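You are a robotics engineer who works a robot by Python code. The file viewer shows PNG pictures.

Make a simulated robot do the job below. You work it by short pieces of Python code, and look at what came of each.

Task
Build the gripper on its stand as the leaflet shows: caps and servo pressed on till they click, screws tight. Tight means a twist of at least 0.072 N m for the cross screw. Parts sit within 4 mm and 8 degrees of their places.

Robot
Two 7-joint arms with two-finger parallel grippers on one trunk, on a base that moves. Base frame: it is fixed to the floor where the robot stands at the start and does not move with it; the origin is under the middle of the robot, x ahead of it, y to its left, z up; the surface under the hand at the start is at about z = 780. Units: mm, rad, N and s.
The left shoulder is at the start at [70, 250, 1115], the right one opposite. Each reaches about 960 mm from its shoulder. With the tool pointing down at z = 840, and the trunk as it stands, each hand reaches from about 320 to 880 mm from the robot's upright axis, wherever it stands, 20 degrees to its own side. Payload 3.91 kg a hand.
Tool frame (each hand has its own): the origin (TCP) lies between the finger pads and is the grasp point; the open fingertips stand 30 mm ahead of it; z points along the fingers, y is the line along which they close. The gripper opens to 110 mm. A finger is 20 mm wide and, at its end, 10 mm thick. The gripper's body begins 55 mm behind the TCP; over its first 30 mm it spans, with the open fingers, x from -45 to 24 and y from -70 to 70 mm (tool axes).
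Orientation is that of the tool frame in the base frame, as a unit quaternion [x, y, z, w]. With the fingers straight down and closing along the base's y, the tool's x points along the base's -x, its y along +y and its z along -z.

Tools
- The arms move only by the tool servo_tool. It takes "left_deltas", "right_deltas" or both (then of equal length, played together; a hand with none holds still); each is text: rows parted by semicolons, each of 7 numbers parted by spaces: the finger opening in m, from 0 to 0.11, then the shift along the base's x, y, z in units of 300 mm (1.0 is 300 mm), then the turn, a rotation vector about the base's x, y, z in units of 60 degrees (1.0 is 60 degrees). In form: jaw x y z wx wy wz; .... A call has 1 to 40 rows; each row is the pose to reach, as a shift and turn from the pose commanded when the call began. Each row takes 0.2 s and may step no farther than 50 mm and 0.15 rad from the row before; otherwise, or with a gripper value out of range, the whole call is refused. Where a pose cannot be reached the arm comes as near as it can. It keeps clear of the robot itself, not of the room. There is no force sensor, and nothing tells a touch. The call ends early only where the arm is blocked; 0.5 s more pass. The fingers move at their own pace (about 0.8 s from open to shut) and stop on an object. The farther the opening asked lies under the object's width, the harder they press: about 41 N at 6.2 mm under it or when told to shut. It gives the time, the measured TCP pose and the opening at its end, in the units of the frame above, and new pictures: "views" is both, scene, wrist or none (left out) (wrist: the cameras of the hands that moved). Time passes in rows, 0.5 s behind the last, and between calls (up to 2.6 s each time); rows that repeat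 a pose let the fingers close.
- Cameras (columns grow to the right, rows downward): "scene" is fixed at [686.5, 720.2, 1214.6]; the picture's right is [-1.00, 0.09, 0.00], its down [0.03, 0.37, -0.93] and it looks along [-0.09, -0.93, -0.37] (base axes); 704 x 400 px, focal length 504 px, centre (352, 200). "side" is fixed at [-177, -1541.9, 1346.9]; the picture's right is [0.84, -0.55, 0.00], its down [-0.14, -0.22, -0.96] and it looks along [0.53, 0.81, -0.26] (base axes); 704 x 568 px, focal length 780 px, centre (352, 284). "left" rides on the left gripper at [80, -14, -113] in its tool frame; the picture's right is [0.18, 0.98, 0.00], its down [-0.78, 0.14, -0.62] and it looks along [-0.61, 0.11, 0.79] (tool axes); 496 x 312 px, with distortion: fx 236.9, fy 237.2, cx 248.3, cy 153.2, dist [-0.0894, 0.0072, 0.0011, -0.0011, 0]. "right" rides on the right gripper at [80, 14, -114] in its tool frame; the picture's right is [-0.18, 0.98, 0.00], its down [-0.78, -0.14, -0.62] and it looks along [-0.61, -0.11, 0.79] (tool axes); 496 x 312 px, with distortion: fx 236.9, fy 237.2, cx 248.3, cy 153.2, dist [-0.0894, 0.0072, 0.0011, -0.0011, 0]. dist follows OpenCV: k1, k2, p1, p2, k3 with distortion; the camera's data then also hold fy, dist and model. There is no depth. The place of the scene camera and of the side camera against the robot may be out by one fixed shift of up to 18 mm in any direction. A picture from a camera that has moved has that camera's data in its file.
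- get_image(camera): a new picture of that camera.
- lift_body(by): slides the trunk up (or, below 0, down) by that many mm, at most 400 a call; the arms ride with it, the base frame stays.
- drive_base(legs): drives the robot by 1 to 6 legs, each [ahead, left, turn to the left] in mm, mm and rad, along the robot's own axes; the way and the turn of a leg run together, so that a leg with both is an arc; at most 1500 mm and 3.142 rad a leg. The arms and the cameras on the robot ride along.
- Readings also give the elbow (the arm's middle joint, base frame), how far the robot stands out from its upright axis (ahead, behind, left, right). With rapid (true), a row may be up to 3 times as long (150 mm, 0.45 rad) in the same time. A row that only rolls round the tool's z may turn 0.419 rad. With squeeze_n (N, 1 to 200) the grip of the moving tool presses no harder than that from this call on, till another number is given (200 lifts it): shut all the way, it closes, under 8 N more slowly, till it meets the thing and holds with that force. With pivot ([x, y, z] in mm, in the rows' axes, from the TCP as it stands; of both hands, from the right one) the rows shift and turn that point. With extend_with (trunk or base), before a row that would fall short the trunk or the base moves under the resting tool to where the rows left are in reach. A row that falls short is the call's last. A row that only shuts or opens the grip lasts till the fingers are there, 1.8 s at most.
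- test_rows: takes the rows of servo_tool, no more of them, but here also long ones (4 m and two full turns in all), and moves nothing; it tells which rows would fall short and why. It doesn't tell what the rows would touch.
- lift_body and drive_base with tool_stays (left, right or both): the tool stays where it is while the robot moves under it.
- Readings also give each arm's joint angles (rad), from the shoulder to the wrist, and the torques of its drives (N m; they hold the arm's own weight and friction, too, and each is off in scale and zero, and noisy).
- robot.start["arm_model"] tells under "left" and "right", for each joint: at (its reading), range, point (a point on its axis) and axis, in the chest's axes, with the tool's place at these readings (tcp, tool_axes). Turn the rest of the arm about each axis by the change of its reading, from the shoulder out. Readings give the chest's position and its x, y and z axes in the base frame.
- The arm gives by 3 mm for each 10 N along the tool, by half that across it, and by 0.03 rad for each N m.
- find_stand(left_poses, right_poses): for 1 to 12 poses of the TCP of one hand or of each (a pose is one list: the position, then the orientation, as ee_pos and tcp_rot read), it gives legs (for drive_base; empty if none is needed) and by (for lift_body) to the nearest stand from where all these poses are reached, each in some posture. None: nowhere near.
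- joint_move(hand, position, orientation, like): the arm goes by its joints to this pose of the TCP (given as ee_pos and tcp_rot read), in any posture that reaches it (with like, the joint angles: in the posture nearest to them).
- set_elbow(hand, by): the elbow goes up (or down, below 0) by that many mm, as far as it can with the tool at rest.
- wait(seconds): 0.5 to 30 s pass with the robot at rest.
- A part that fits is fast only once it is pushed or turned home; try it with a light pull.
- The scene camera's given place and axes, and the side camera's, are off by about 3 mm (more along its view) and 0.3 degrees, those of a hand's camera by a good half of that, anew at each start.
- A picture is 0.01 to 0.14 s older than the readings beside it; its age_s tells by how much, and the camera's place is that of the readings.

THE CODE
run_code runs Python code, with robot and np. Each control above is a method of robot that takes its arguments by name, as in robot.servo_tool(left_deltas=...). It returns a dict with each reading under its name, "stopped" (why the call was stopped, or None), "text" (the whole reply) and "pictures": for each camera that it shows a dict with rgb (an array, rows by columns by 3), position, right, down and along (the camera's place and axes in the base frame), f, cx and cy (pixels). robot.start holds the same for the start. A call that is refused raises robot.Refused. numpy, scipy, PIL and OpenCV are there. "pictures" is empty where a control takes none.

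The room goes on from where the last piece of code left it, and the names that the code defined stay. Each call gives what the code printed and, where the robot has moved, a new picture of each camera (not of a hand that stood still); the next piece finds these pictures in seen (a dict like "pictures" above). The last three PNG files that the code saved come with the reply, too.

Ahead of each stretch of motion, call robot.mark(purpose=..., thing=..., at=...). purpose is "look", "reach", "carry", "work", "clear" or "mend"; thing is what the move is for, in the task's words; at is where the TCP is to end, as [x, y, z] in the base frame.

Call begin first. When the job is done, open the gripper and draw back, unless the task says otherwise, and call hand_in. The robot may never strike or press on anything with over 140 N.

Request:
begin()

```text
The code runs in /workdir/runs/start0.
time_s: 0.0
left_ee_pos: [419.3, 64.1, 1048.9]
left_tcp_rot: [0.0, 1.0, 0.001, 0.0]
left_gripper_width: 109.9
left_joint angles: [1.454, 0.424, -1.073, 2.124, 1.719, -2.009, 1.705]
left_joint torques: [15.83, 1.46, 6.95, -1.26, -0.05, 0.18, 0.06]
left_elbow: [440.5, 399.8, 1081.6]
right_ee_pos: [465.8, -345.0, 1099.5]
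right_tcp_rot: [0.0, 1.0, 0.0, -0.001]
right_gripper_width: 110.1
right_joint angles: [1.602, 1.136, -1.093, 2.039, -1.316, 2.011, -2.18]
right_joint torques: [16.08, -0.53, 7.87, -1.93, 0.0, -0.01, 0.0]
right_elbow: [253.8, -606.8, 1132.3]
trunk travel left (down, up): [-550.0, 390.0]
robot x, y, heading: [-4.3, 0.7, -0.003]
stands out: [521.0, 290.0, 476.0, 688.0]
chest position: [4.3, -0.6, 1113.9]
chest axes: [[1.0, 0.0, -0.0035], [0.0, 1.0, 0.0011], [0.0035, -0.0011, 1.0]]
at 0 s; pictures: scene, right, left, side
```

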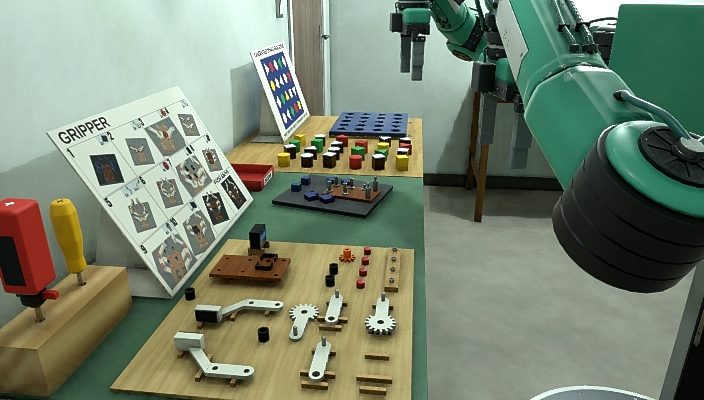

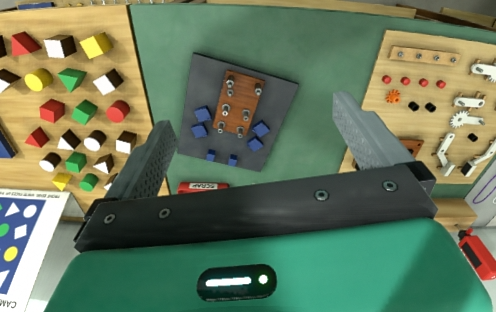

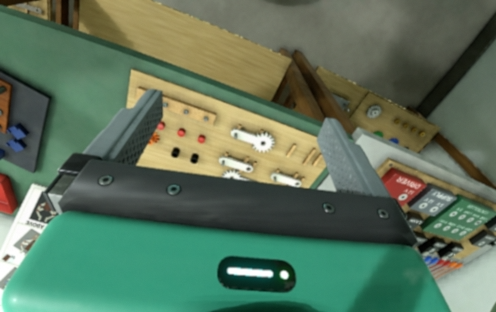

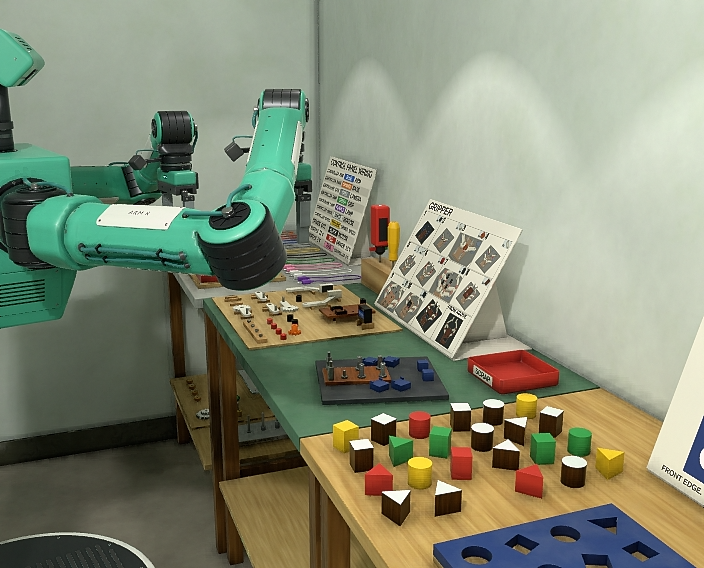

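```python
from PIL import Image
import cv2, json
print(robot.start.keys())
print(robot.start['text'])
print(robot.start['arm_model'])
for k,v in robot.start['pictures'].items():
    print(k,{a:(b if a!='rgb' else b.shape) for a,b in v.items()})
def crop(pic,box,s,name):
    im=Image.fromarray(pic['rgb'] if isinstance(pic,dict) else pic).crop(box)
    im=im.resize((int(im.width*s),int(im.height*s)),Image.LANCZOS); im.save(name)
P=robot.start['pictures']
crop(P['scene'],(30,70,270,310),5,'a.png')
crop(P['scene'],(100,210,430,400),4,'b.png')
crop(P['side'],(360,180,540,370),6,'c.png')
```

```text
dict_keys(['stopped', 'text', 'time_s', 'left_ee_pos', 'left_tcp_rot', 'left_gripper_width', 'left_joint angles', 'left_joint torques', 'left_elbow', 'right_ee_pos', 'right_tcp_rot', 'right_gripper_width', 'right_joint angles', 'right_joint torques', 'right_elbow', 'trunk travel left (down, up)', 'robot x, y, heading', 'stands out', 'chest position', 'chest axes', 'pictures', 'arm_model'])
time_s: 0.0
left_ee_pos: [419.3, 64.1, 1048.9]
left_tcp_rot: [0.0, 1.0, 0.001, 0.0]
left_gripper_width: 109.9
left_joint angles: [1.454, 0.424, -1.073, 2.124, 1.719, -2.009, 1.705]
left_joint torques: [15.83, 1.46, 6.95, -1.26, -0.05, 0.18, 0.06]
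left_elbow: [440.5, 399.8, 1081.6]
right_ee_pos: [465.8, -345.0, 1099.5]
right_tcp_rot: [0.0, 1.0, 0.0, -0.001]
right_gripper_width: 110.1
right_joint angles: [1.602, 1.136, -1.093, 2.039, -1.316, 2.011, -2.18]
right_joint torques: [16.08, -0.53, 7.87, -1.93, 0.0, -0.01, 0.0]
right_elbow: [253.8, -606.8, 1132.3]
trunk travel left (down, up): [-550.0, 390.0]
robot x, y, heading: [-4.3, 0.7, -0.003]
stands out: [521.0, 290.0, 476.0, 688.0]
chest position: [4.3, -0.6, 1113.9]
chest axes: [[1.0, 0.0, -0.0035], [0.0, 1.0, 0.0011], [0.0035, -0.0011, 1.0]]
{'left': {'at': [1.45438, 0.42481, -1.0732, 2.12424, 1.71985, -2.008, 1.70519], 'range': [[-1.15192, 2.96706], [-0.40143, 2.56563], [-2.56563, 2.56563], [0.03491, 2.51327], [-2.86234, 2.86234], [-2.00713, 2.00713], [-3.00197, 3.00197]], 'point': [[66.1, 175.6, 0.4], [66.1, 251.2, 0.3], [174.7, 300.6, -12.1], [436.5, 400.0, -32.2], [441.5, 292.3, 20.8], [410.3, 66.6, 127.3], [410.7, 66.5, 72.4]], 'axis': [[0.0, -1.0, 0.0011], [0.1126, 0.0011, 0.9936], [-0.9053, -0.412, 0.103], [0.0965, -0.4358, -0.8948], [0.124, 0.8973, -0.4237], [-0.991, 0.134, -0.0062], [-0.0061, 0.0011, 1.0]], 'slides': [False, False, False, False, False, False, False], 'tcp': [411.5, 66.4, -62.6], 'tool_axes': [[-1.0, 0.0, -0.0061], [0.0, 1.0, -0.0011], [0.0061, -0.0011, -1.0]]}, 'right': {'at': [1.60239, 1.13586, -1.09327, 2.03802, -1.31598, 2.01044, -2.17957], 'range': [[-1.15192, 2.96706], [-0.40143, 2.56563], [-2.56563, 2.56563], [0.03491, 2.51327], [-2.86234, 2.86234], [-2.00713, 2.00713], [-3.00197, 3.00197]], 'point': [[66.1, -173.2, 0.8], [66.1, -248.8, 0.8], [116.6, -357.6, 2.7], [250.3, -604.1, 16.9], [325.8, -528.9, 72.2], [455.3, -342.0, 179.9], [455.7, -342.1, 124.9]], 'axis': [[0.0, -1.0, 0.0011], [0.0352, -0.0011, -0.9994], [0.421, -0.9069,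 0.0158], [-0.4477, -0.1927, 0.8732], [0.5147, 0.743, 0.4279], [-0.8204, 0.5717, -0.0058], [0.0062, -0.0013, -1.0]], 'slides': [False, False, False, False, False, False, False], 'tcp': [456.5, -342.2, -10.1], 'tool_axes': [[-1.0, -0.0002, -0.0062], [-0.0002, 1.0, -0.0013], [0.0062, -0.0013, -1.0]]}}
scene {'position': array([ 686.5,  720.2, 1214.6]), 'right': array([-0.9957,  0.0928,  0.    ]), 'down': array([ 0.0342,  0.3672, -0.9295]), 'along': array([-0.0863, -0.9255, -0.3688]), 'f': 504.0, 'cx': 352.0, 'cy': 200.0, 'age_s': 0.027, 'rgb': (400, 704, 3)}
right {'position': array([ 385.2, -329.7, 1214.1]), 'right': array([1.789e-01, 9.838e-01, 7.000e-04]), 'down': array([ 0.7762, -0.1416,  0.6145]), 'along': array([ 0.6047, -0.1095, -0.789 ]), 'f': 236.9, 'cx': 248.3, 'cy': 153.2, 'fy': 237.2, 'dist': array([-0.0894,  0.0072,  0.0011, -0.0011,  0.    ]), 'model': 'radial', 'age_s': 0.046, 'rgb': (312, 496, 3)}
left {'position': array([ 340.1,   48.8, 1162. ]), 'right': array([-1.768e-01,  9.843e-01,  2.000e-04]), 'down': array([0.7759, 0.1393, 0.6153]), 'along': array([ 0.6056,  0.1089, -0.7883]), 'f': 236.9, 'cx': 248.3, 'cy': 153.2, 'fy': 237.2, 'dist': array([-0.0894,  0.0072,  0.0011, -0.0011,  0.    ]), 'model': 'radial', 'age_s': 0.029, 'rgb': (312, 496, 3)}
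side {'position': array([ -177. , -1541.9,  1346.9]), 'right': array([ 0.8369, -0.5474,  0.    ]), 'down': array([-0.1435, -0.2194, -0.965 ]), 'along': array([ 0.5282,  0.8076, -0.2622]), 'f': 780.3, 'cx': 352.0, 'cy': 284.0, 'age_s': 0.029, 'rgb': (568, 704, 3)}
at 0 s; pictures: a.png, b.png, c.png
```

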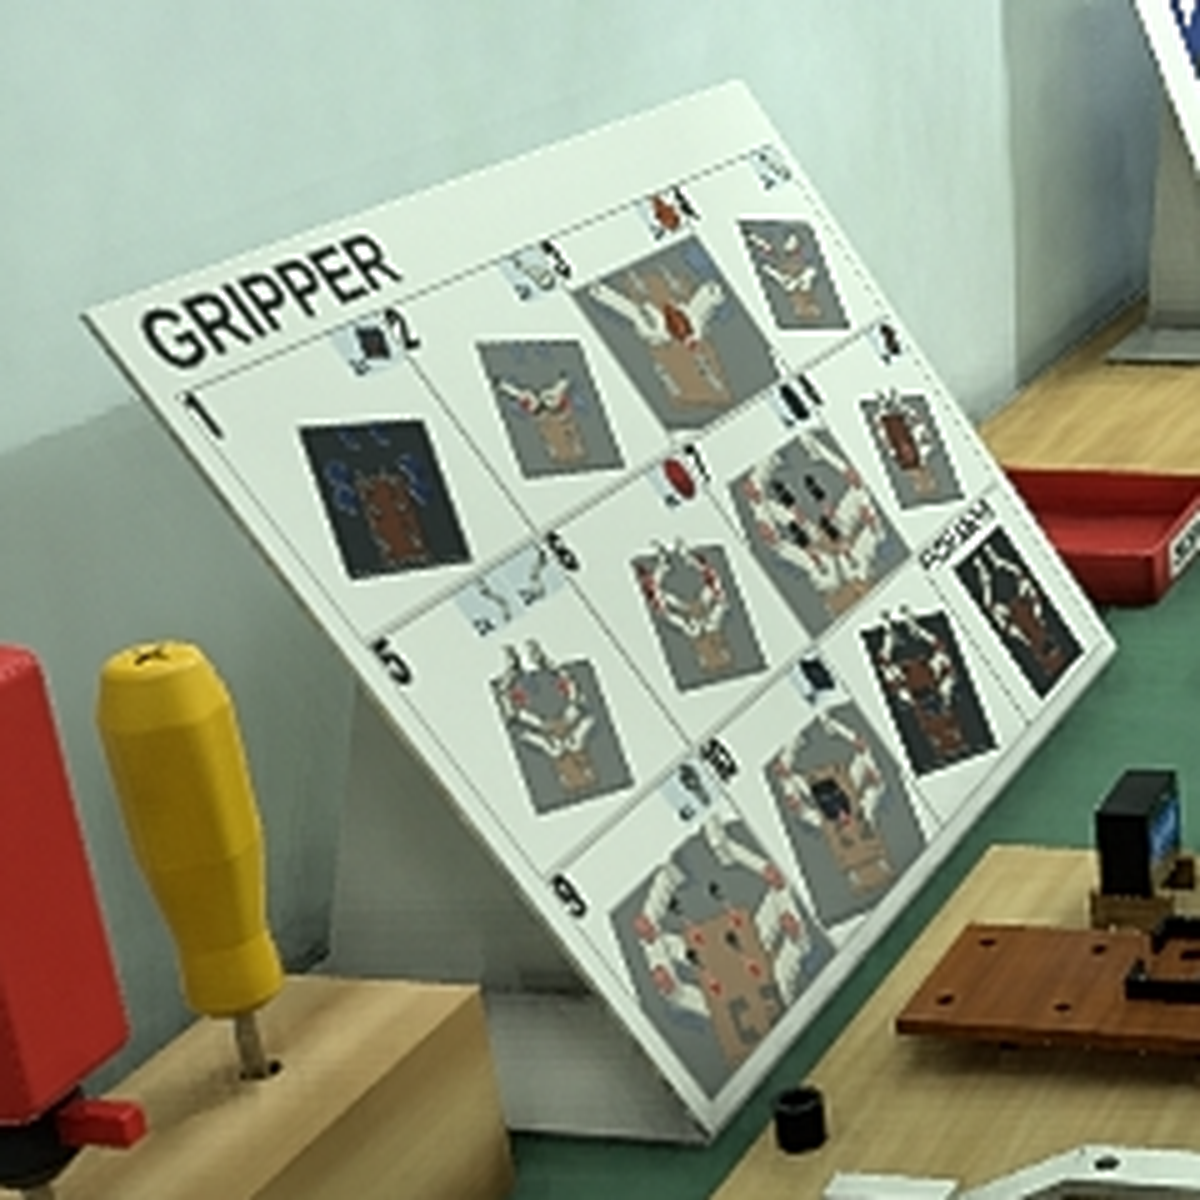

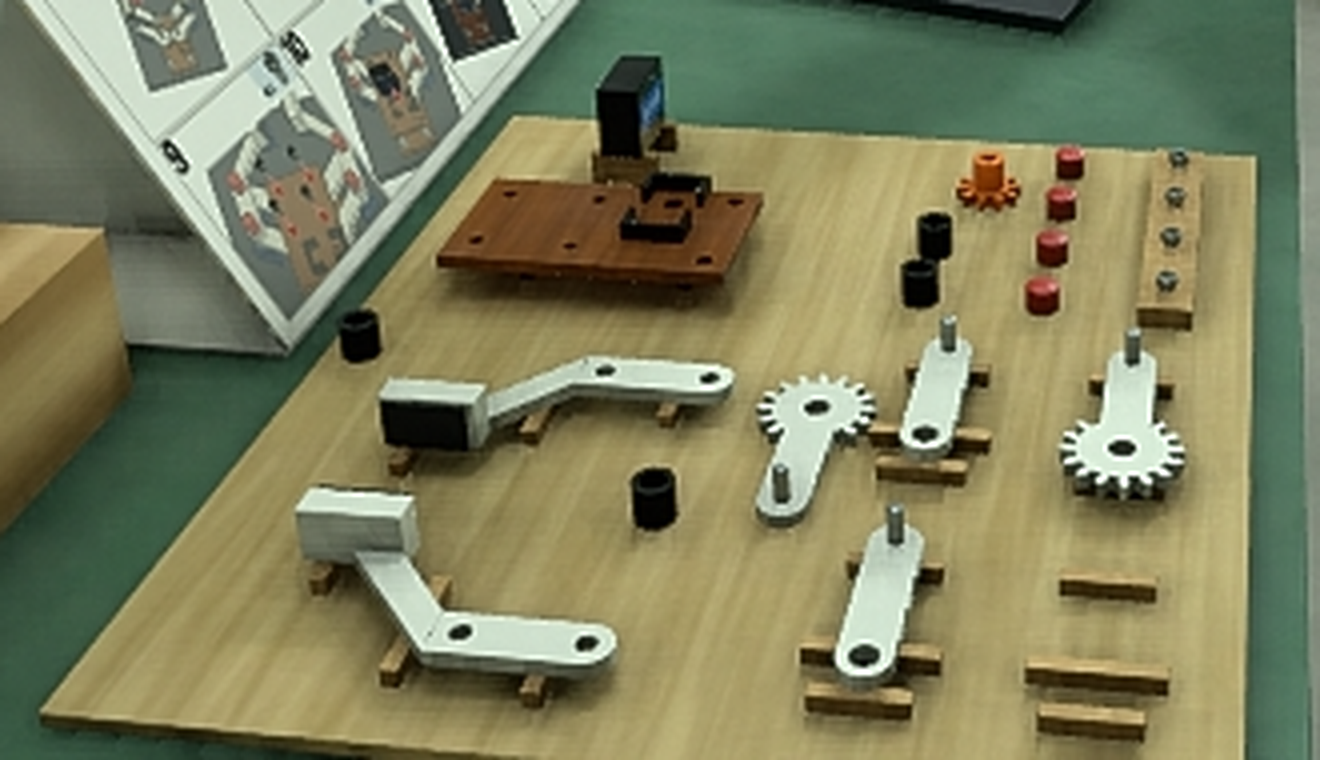

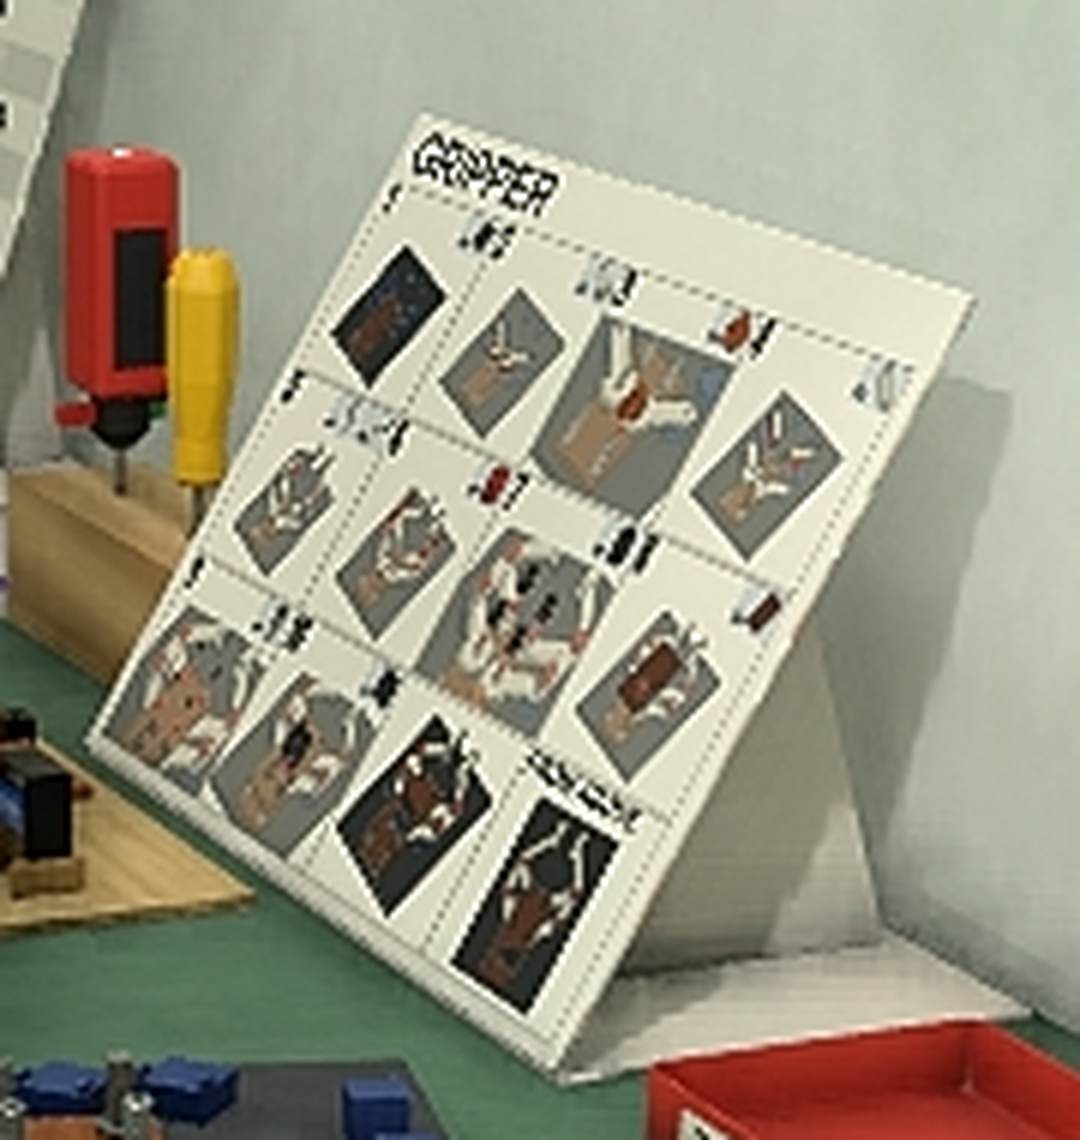

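```python
crop(P['scene'],(255,160,410,230),8,'a.png')
crop(P['side'],(300,335,470,420),8,'b.png')
crop(P['right'],(160,35,320,200),7,'c.png')
```

```text
at 0 s; pictures: a.png, b.png, c.png
```

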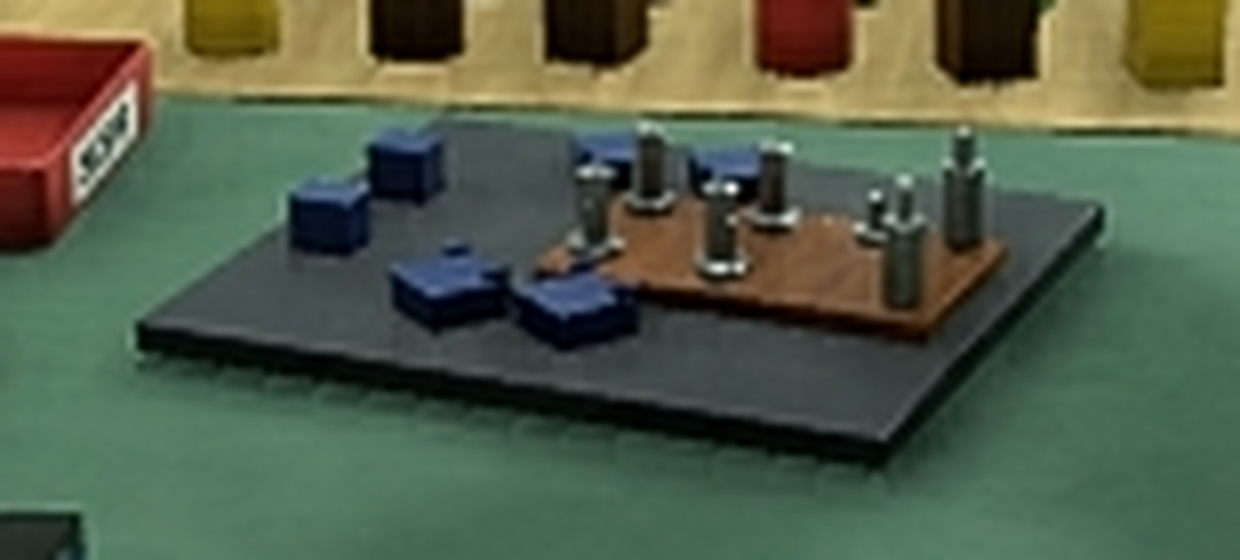

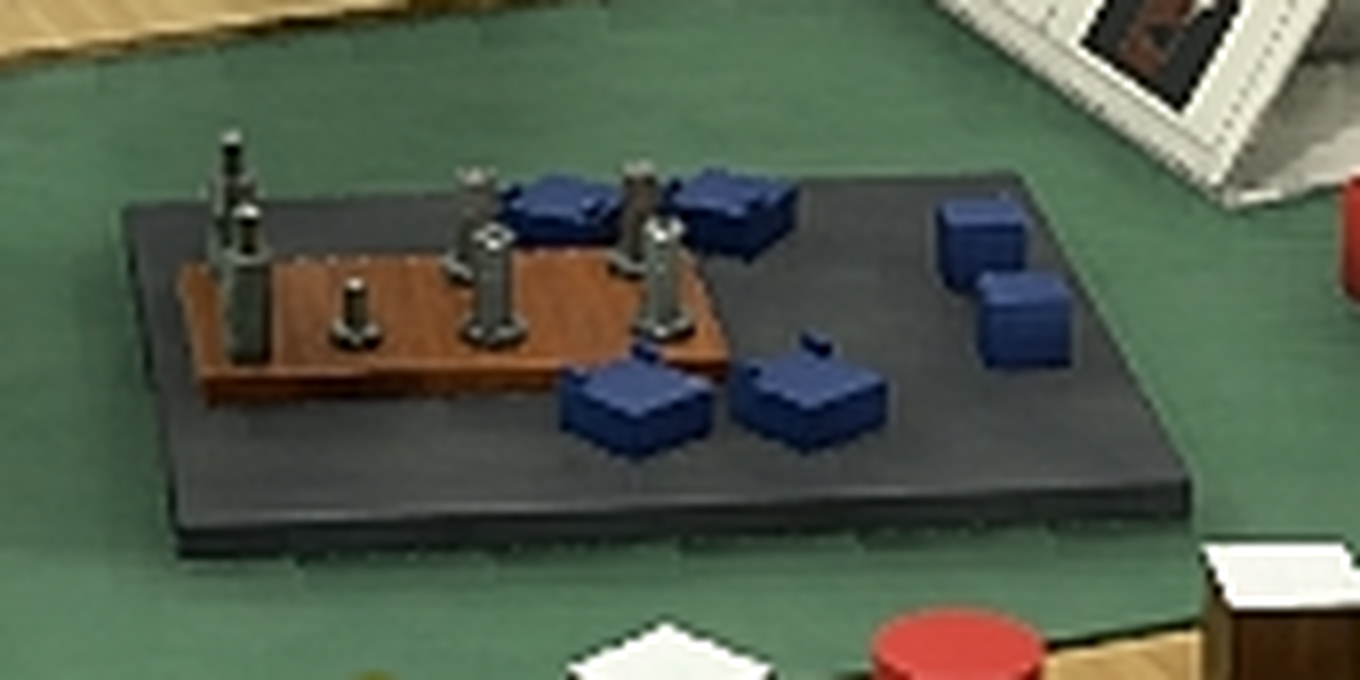

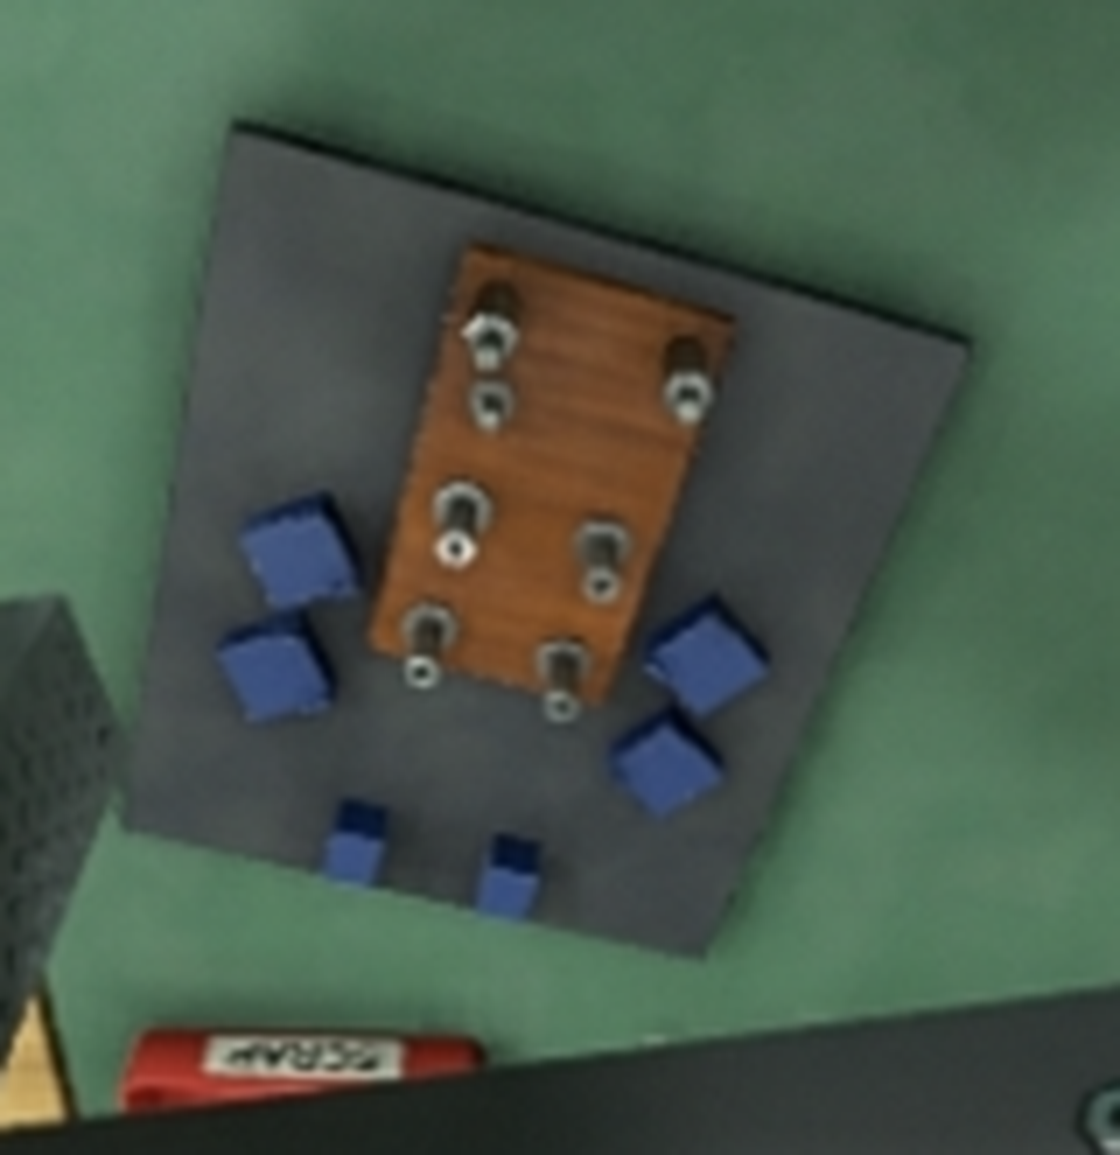

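```python
from scipy.spatial.transform import Rotation as Rot
from scipy.optimize import least_squares
np.set_printoptions(precision=2,suppress=True,linewidth=160)
def camR(p): 
    R=np.array([p['right'],p['down'],p['along']],float)
    U,_,V=np.linalg.svd(R); return U@V
def Kof(p): return np.array([[p['f'],0,p['cx']],[0,p.get('fy',p['f']),p['cy']],[0,0,1.]])
def ray(p,uv):
    uv=np.array(uv,float).reshape(-1,1,2)
    d=np.array(p.get('dist',np.zeros(5)),float)
    n=cv2.undistortPointsIter(uv,Kof(p),d,None,None,(cv2.TERM_CRITERIA_COUNT|cv2.TERM_CRITERIA_EPS,50,1e-9)).reshape(-1,2)
    r=np.c_[n,np.ones(len(n))]@camR(p)
    return r/np.linalg.norm(r,axis=1,keepdims=True)
def proj(p,X):
    X=np.array(X,float).reshape(-1,3)
    c=(X-p['position'])@camR(p).T
    x=c[:,0]/c[:,2];y=c[:,1]/c[:,2]
    k1,k2,p1,p2,k3=p.get('dist',np.zeros(5))
    r2=x*x+y*y; f=1+k1*r2+k2*r2*r2+k3*r2**3
    xd=x*f+2*p1*x*y+p2*(r2+2*x*x); yd=y*f+p1*(r2+2*y*y)+2*p2*x*y
    return np.c_[xd*p['f']+p['cx'],yd*p.get('fy',p['f'])+p['cy']]
def onz(p,uv,z):
    r=ray(p,uv); t=(z-p['position'][2])/r[:,2]
    X=p['position']+r*t[:,None]
    return X[0] if len(X)==1 else X
def tri(*obs):
    A=np.zeros((3,3));b=np.zeros(3)
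    for p,uv in obs:
        r=ray(p,uv)[0];M=np.eye(3)-np.outer(r,r);A+=M;b+=M@p['position']
    X=np.linalg.solve(A,b)
    return X,[float(np.round(np.linalg.norm(proj(p,X)[0]-uv),2)) for p,uv in obs]
def c2(box,s,x,y): return (box[0]+x/s-0.5,box[1]+y/s-0.5)
S=P['scene'];D=P['side'];Rr=P['right']
bs=(30,70);bd=(360,180)
LF=[]
for a,b in [((82,316),(422,113)),((738,78),(976,296)),((1118,650),(560,1082)),((710,1140),(86,745))]:
    X,e=tri((S,c2(bs,5,*a)),(D,c2(bd,6,*b)));LF.append(X);print(X,e)
bs=(255,160);bd=(300,335);br=(160,35)
for a,b,c in [((885,442),(122,208),(972,343)),((1103,203),(178,530),(233,127)),((443,118),(1190,480),(122,830)),((137,323),(1018,176),(706,960)),((963,130),(247,207),(487,358)),((904,178),(232,134),(688,410))]:
    print(tri((S,c2(bs,8,*a)),(D,c2(bd,8,*b)),(Rr,c2(br,7,*c))), tri((S,c2(bs,8,*a)),(D,c2(bd,8,*b))))
def rect(p,C,w,h):
    u,v=np.meshgrid(np.linspace(0,1,w),np.linspace(0,1,h))
    X=(C[0]*((1-u)*(1-v))[...,None]+C[1]*(u*(1-v))[...,None]+C[2]*(u*v)[...,None]+C[3]*((1-u)*v)[...,None])
    uv=proj(p,X.reshape(-1,3)).reshape(h,w,2).astype(np.float32)
    return cv2.remap(p['rgb'],uv[...,0],uv[...,1],cv2.INTER_CUBIC)
Image.fromarray(rect(S,LF,1400,1100)).save('a.png')
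Image.fromarray(rect(D,LF,1400,1100)).save('b.png')
```

```text
[1054.09  -17.03 1039.97] [0.28, 0.15]
[ 963.65 -428.64 1040.79] [0.37, 0.38]
[ 816.14 -399.79  778.49] [0.17, 0.19]
[906.92  15.1  779.45] [0.47, 0.29]
(array([ 566.67, -266.67,  786.53]), [0.24, 0.4, 0.16]) (array([ 566.77, -266.8 ,  786.57]), [0.31, 0.33])
(array([ 476.69, -444.77,  786.76]), [0.19, 0.12, 0.24]) (array([ 476.7 , -445.27,  786.84]), [0.1, 0.14])
(array([ 680.4 , -548.44,  787.72]), [0.48, 0.47, 0.77]) (array([ 680.29, -547.02,  787.11]), [0.1, 0.15])
(array([ 771.55, -370.51,  787.12]), [0.42, 0.51, 0.65]) (array([ 770.66, -371.75,  786.6 ]), [0.01, 0.02])
(array([ 529.83, -388.17,  832.83]), [0.36, 0.31, 0.3]) (array([ 530.  , -387.14,  832.74]), [0.24, 0.3])
(array([ 552.33, -343.72,  833.27]), [0.16, 0.37, 0.41]) (array([ 552.25, -344.82,  833.37]), [0.09, 0.11])
at 0 s; pictures: a.png, b.png
```

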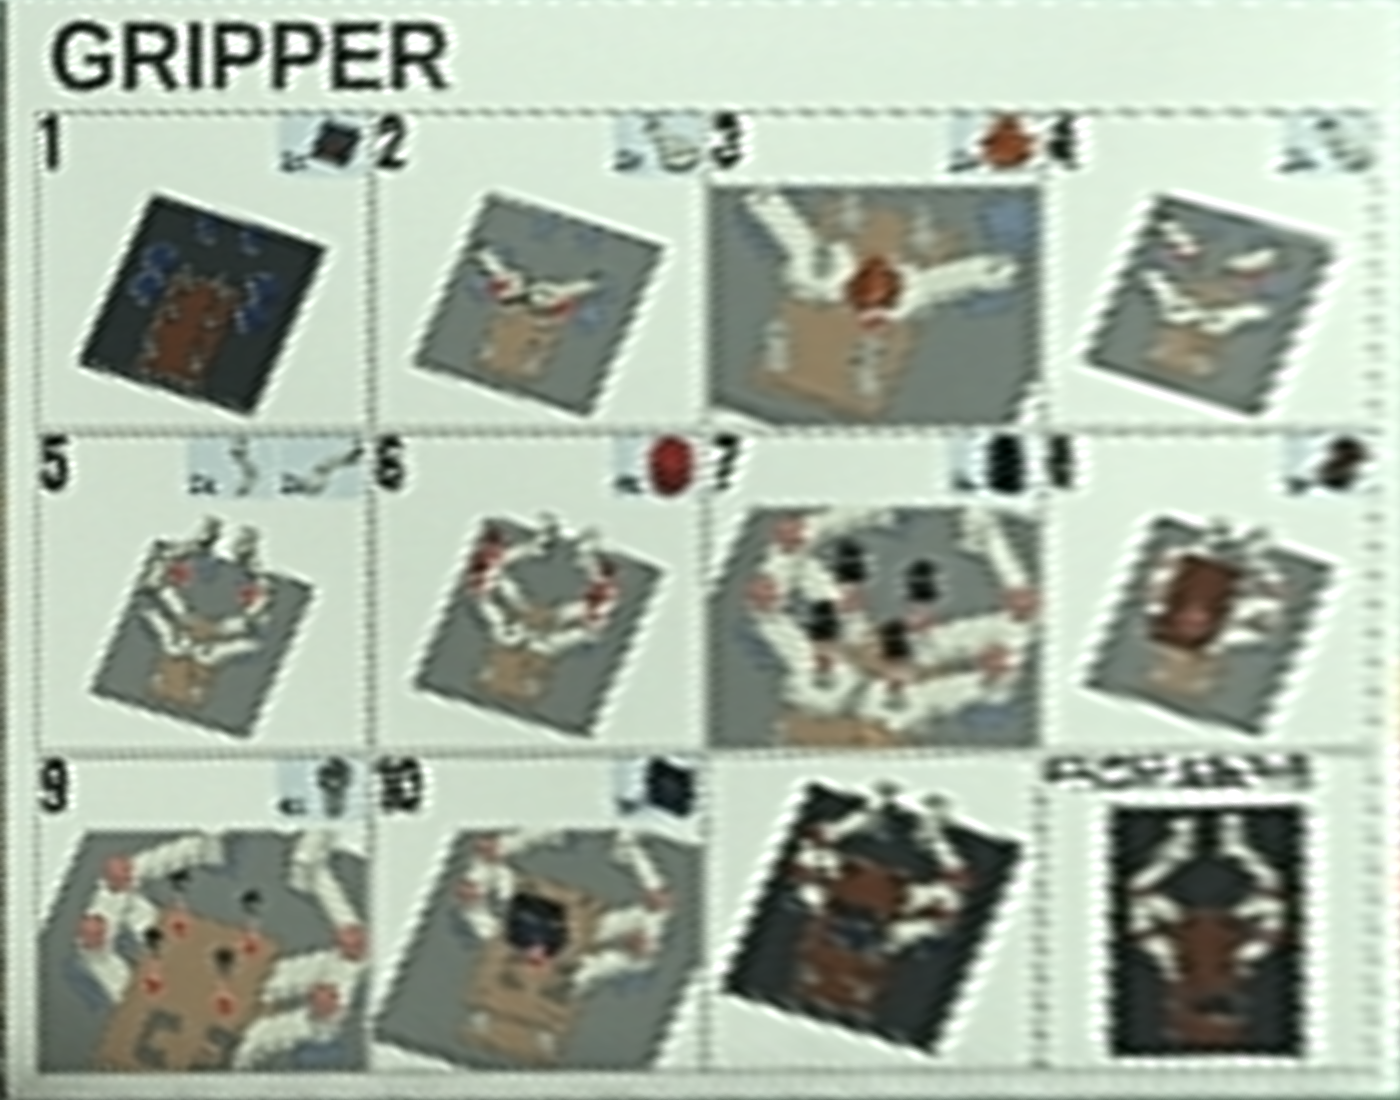

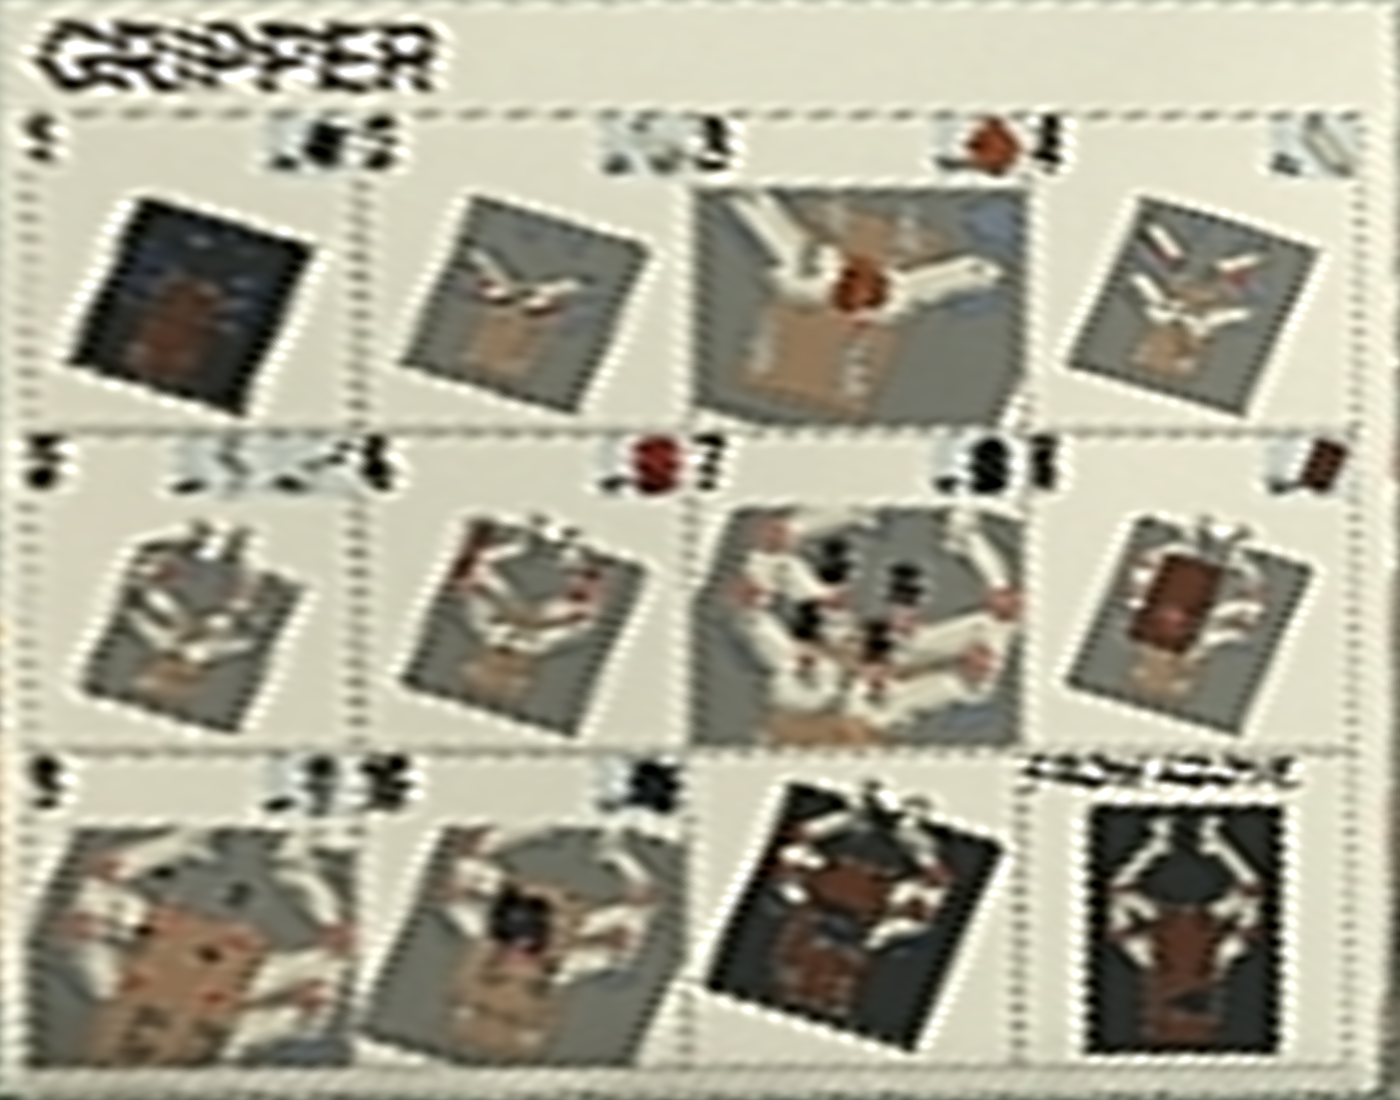

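```python
from PIL import ImageDraw
def ortho(p,x0,x1,y0,y1,z,s,name=None,grid=50,marks=None):
    # image: up = +x, left = +y
    W=int((y1-y0)*s);H=int((x1-x0)*s)
    yy,xx=np.meshgrid(y1-(np.arange(W)+.5)/s,x1-(np.arange(H)+.5)/s)
    X=np.stack([xx,yy,np.full_like(xx,z)],-1).reshape(-1,3)
    uv=proj(p,X).reshape(H,W,2).astype(np.float32)
    c=((X-p['position'])@camR(p).T); bad=((c[:,2]<=0)|(np.hypot(c[:,0],c[:,1])>1.8*c[:,2])).reshape(H,W); uv[bad]=-100
    a=cv2.remap(p['rgb'],uv[...,0],uv[...,1],cv2.INTER_CUBIC)
    im=Image.fromarray(a)
    if grid:
        d=ImageDraw.Draw(im,'RGBA')
        for x in np.arange(np.ceil(x0/grid)*grid,x1,grid):
            d.line([(0,(x1-x)*s),(W,(x1-x)*s)],fill=(0,255,255,70));d.text((2,(x1-x)*s),'%d'%x,fill=(255,255,0))
        for y in np.arange(np.ceil(y0/grid)*grid,y1,grid):
            d.line([((y1-y)*s,0),((y1-y)*s,H)],fill=(0,255,255,70));d.text(((y1-y)*s+2,2),'%d'%y,fill=(255,255,0))
    if marks is not None:
        d=ImageDraw.Draw(im)
        for m in marks:
            u=(y1-m[1])*s;v=(x1-m[0])*s
            d.line([(u-5,v),(u+5,v)],fill=(255,0,255));d.line([(u,v-5),(u,v+5)],fill=(255,0,255))
    if name: im.save(name)
    return im
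ortho(S,400,1100,-600,350,785,1.5,'a.png')
ortho(S,480,900,-220,250,793,3,'b.png')
crop(P['scene'],(0,180,150,400),5,'c.png')
```

```text
at 0 s; pictures: a.png, b.png, c.png
```

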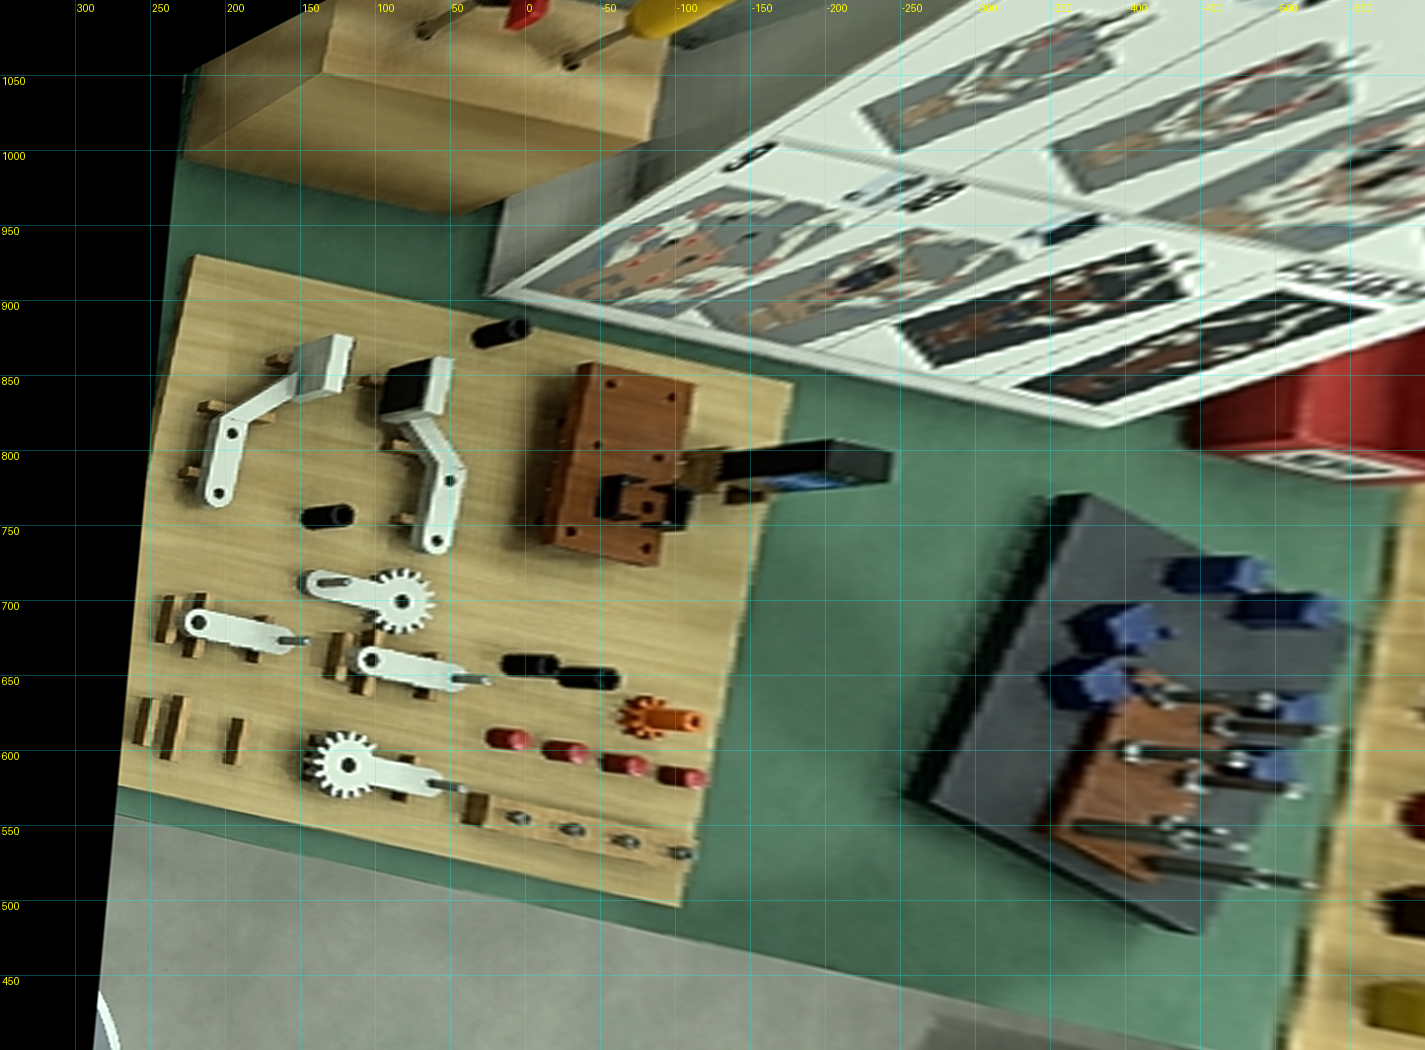

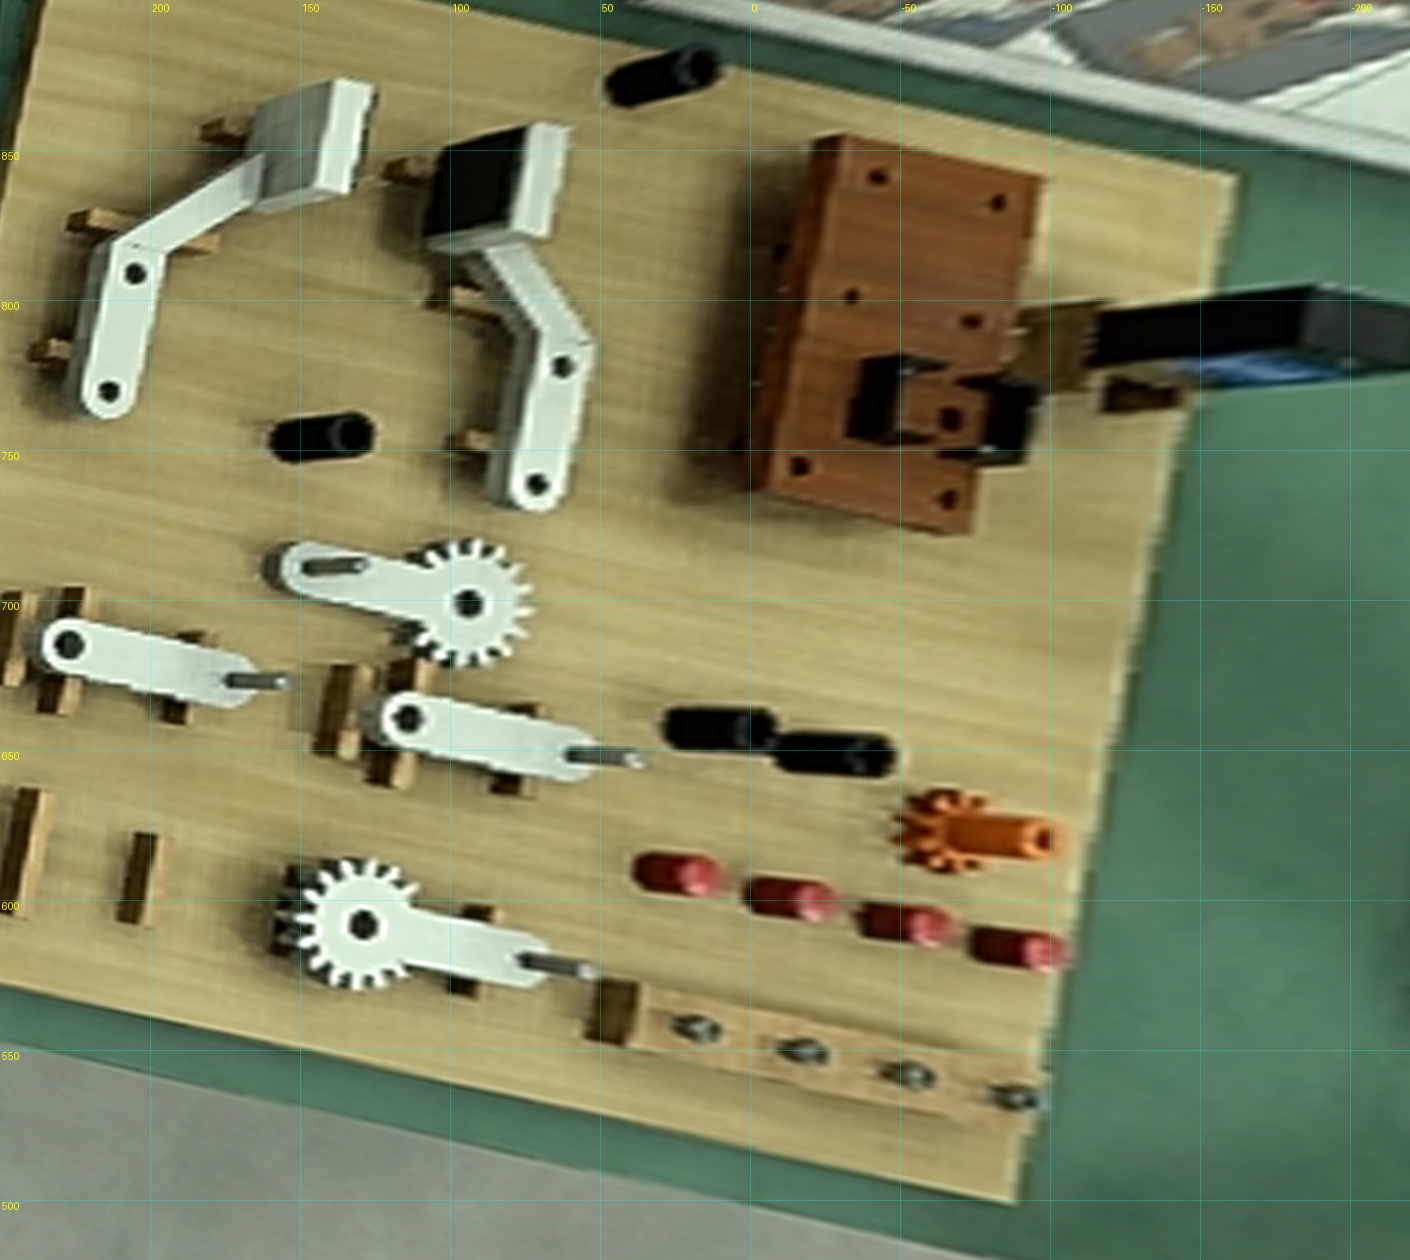

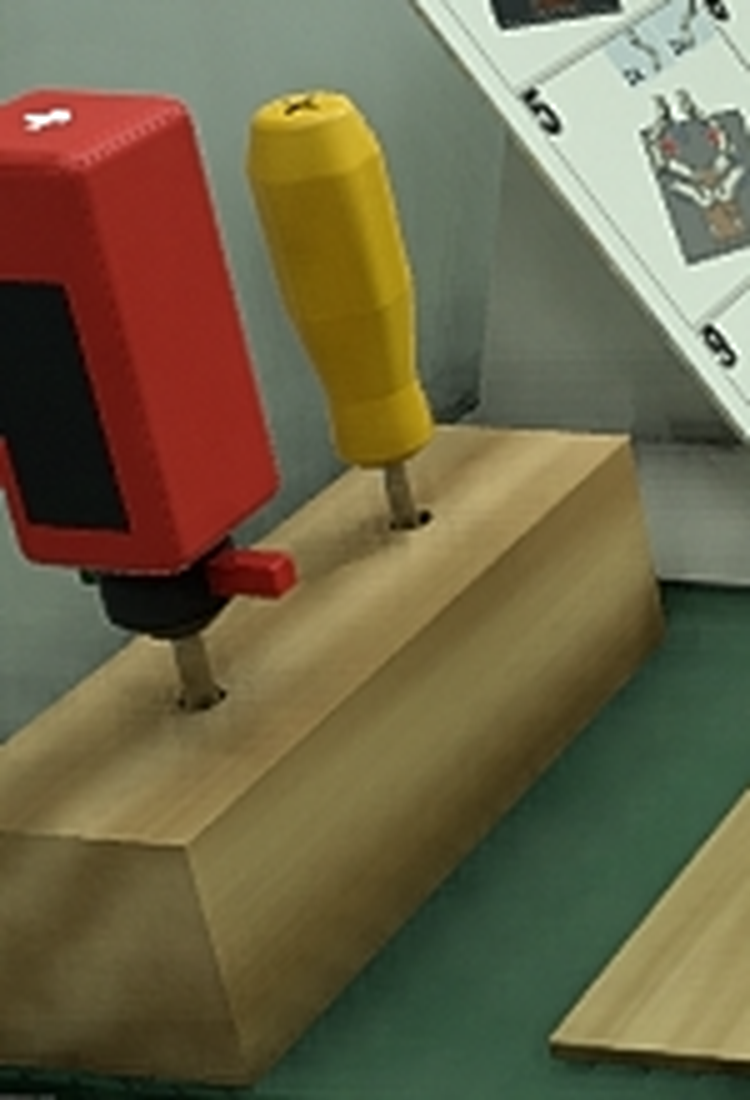

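```python
crop(P['left'],(120,60,350,200),6,'a.png')
crop(P['right'],(330,20,496,200),6,'b.png')
crop(P['side'],(200,270,410,360),7,'c.png')
def qdown(yaw):  # yaw deg: direction in which the camera looks (=-tool x)
    return (Rot.from_euler('z',yaw,degrees=True)*Rot.from_quat([0,1,0,0]))
poses=[[600,110,830,*qdown(-12).as_quat()],[800,210,830,*qdown(-12).as_quat()],[880,45,830,*qdown(-12).as_quat()],[620,-440,840,*qdown(-27).as_quat()],[1000,100,960,*qdown(-12).as_quat()],[1010,190,980,*qdown(-12).as_quat()],[600,-410,1020,*qdown(-27).as_quat()]]
poses=[[float(a) for a in p] for p in poses]
print(robot.find_stand(left_poses=poses)['text'])
print(robot.find_stand(right_poses=poses)['text'])
print(robot.find_stand(left_poses=poses[:4])['text'])
```

```text
legs: [[150.0, 0.0, 0.0], [0.0, 0.0, -1.047]]
by: 100.0
legs: [[225.0, 225.0, 0.0], [0.0, 0.0, 0.524]]
by: 100.0
legs: [[150.0, -150.0, 0.0], [0.0, 0.0, -0.262]]
by: 0.0
at 0 s; pictures: scene, side, a.png, b.png, c.png
```

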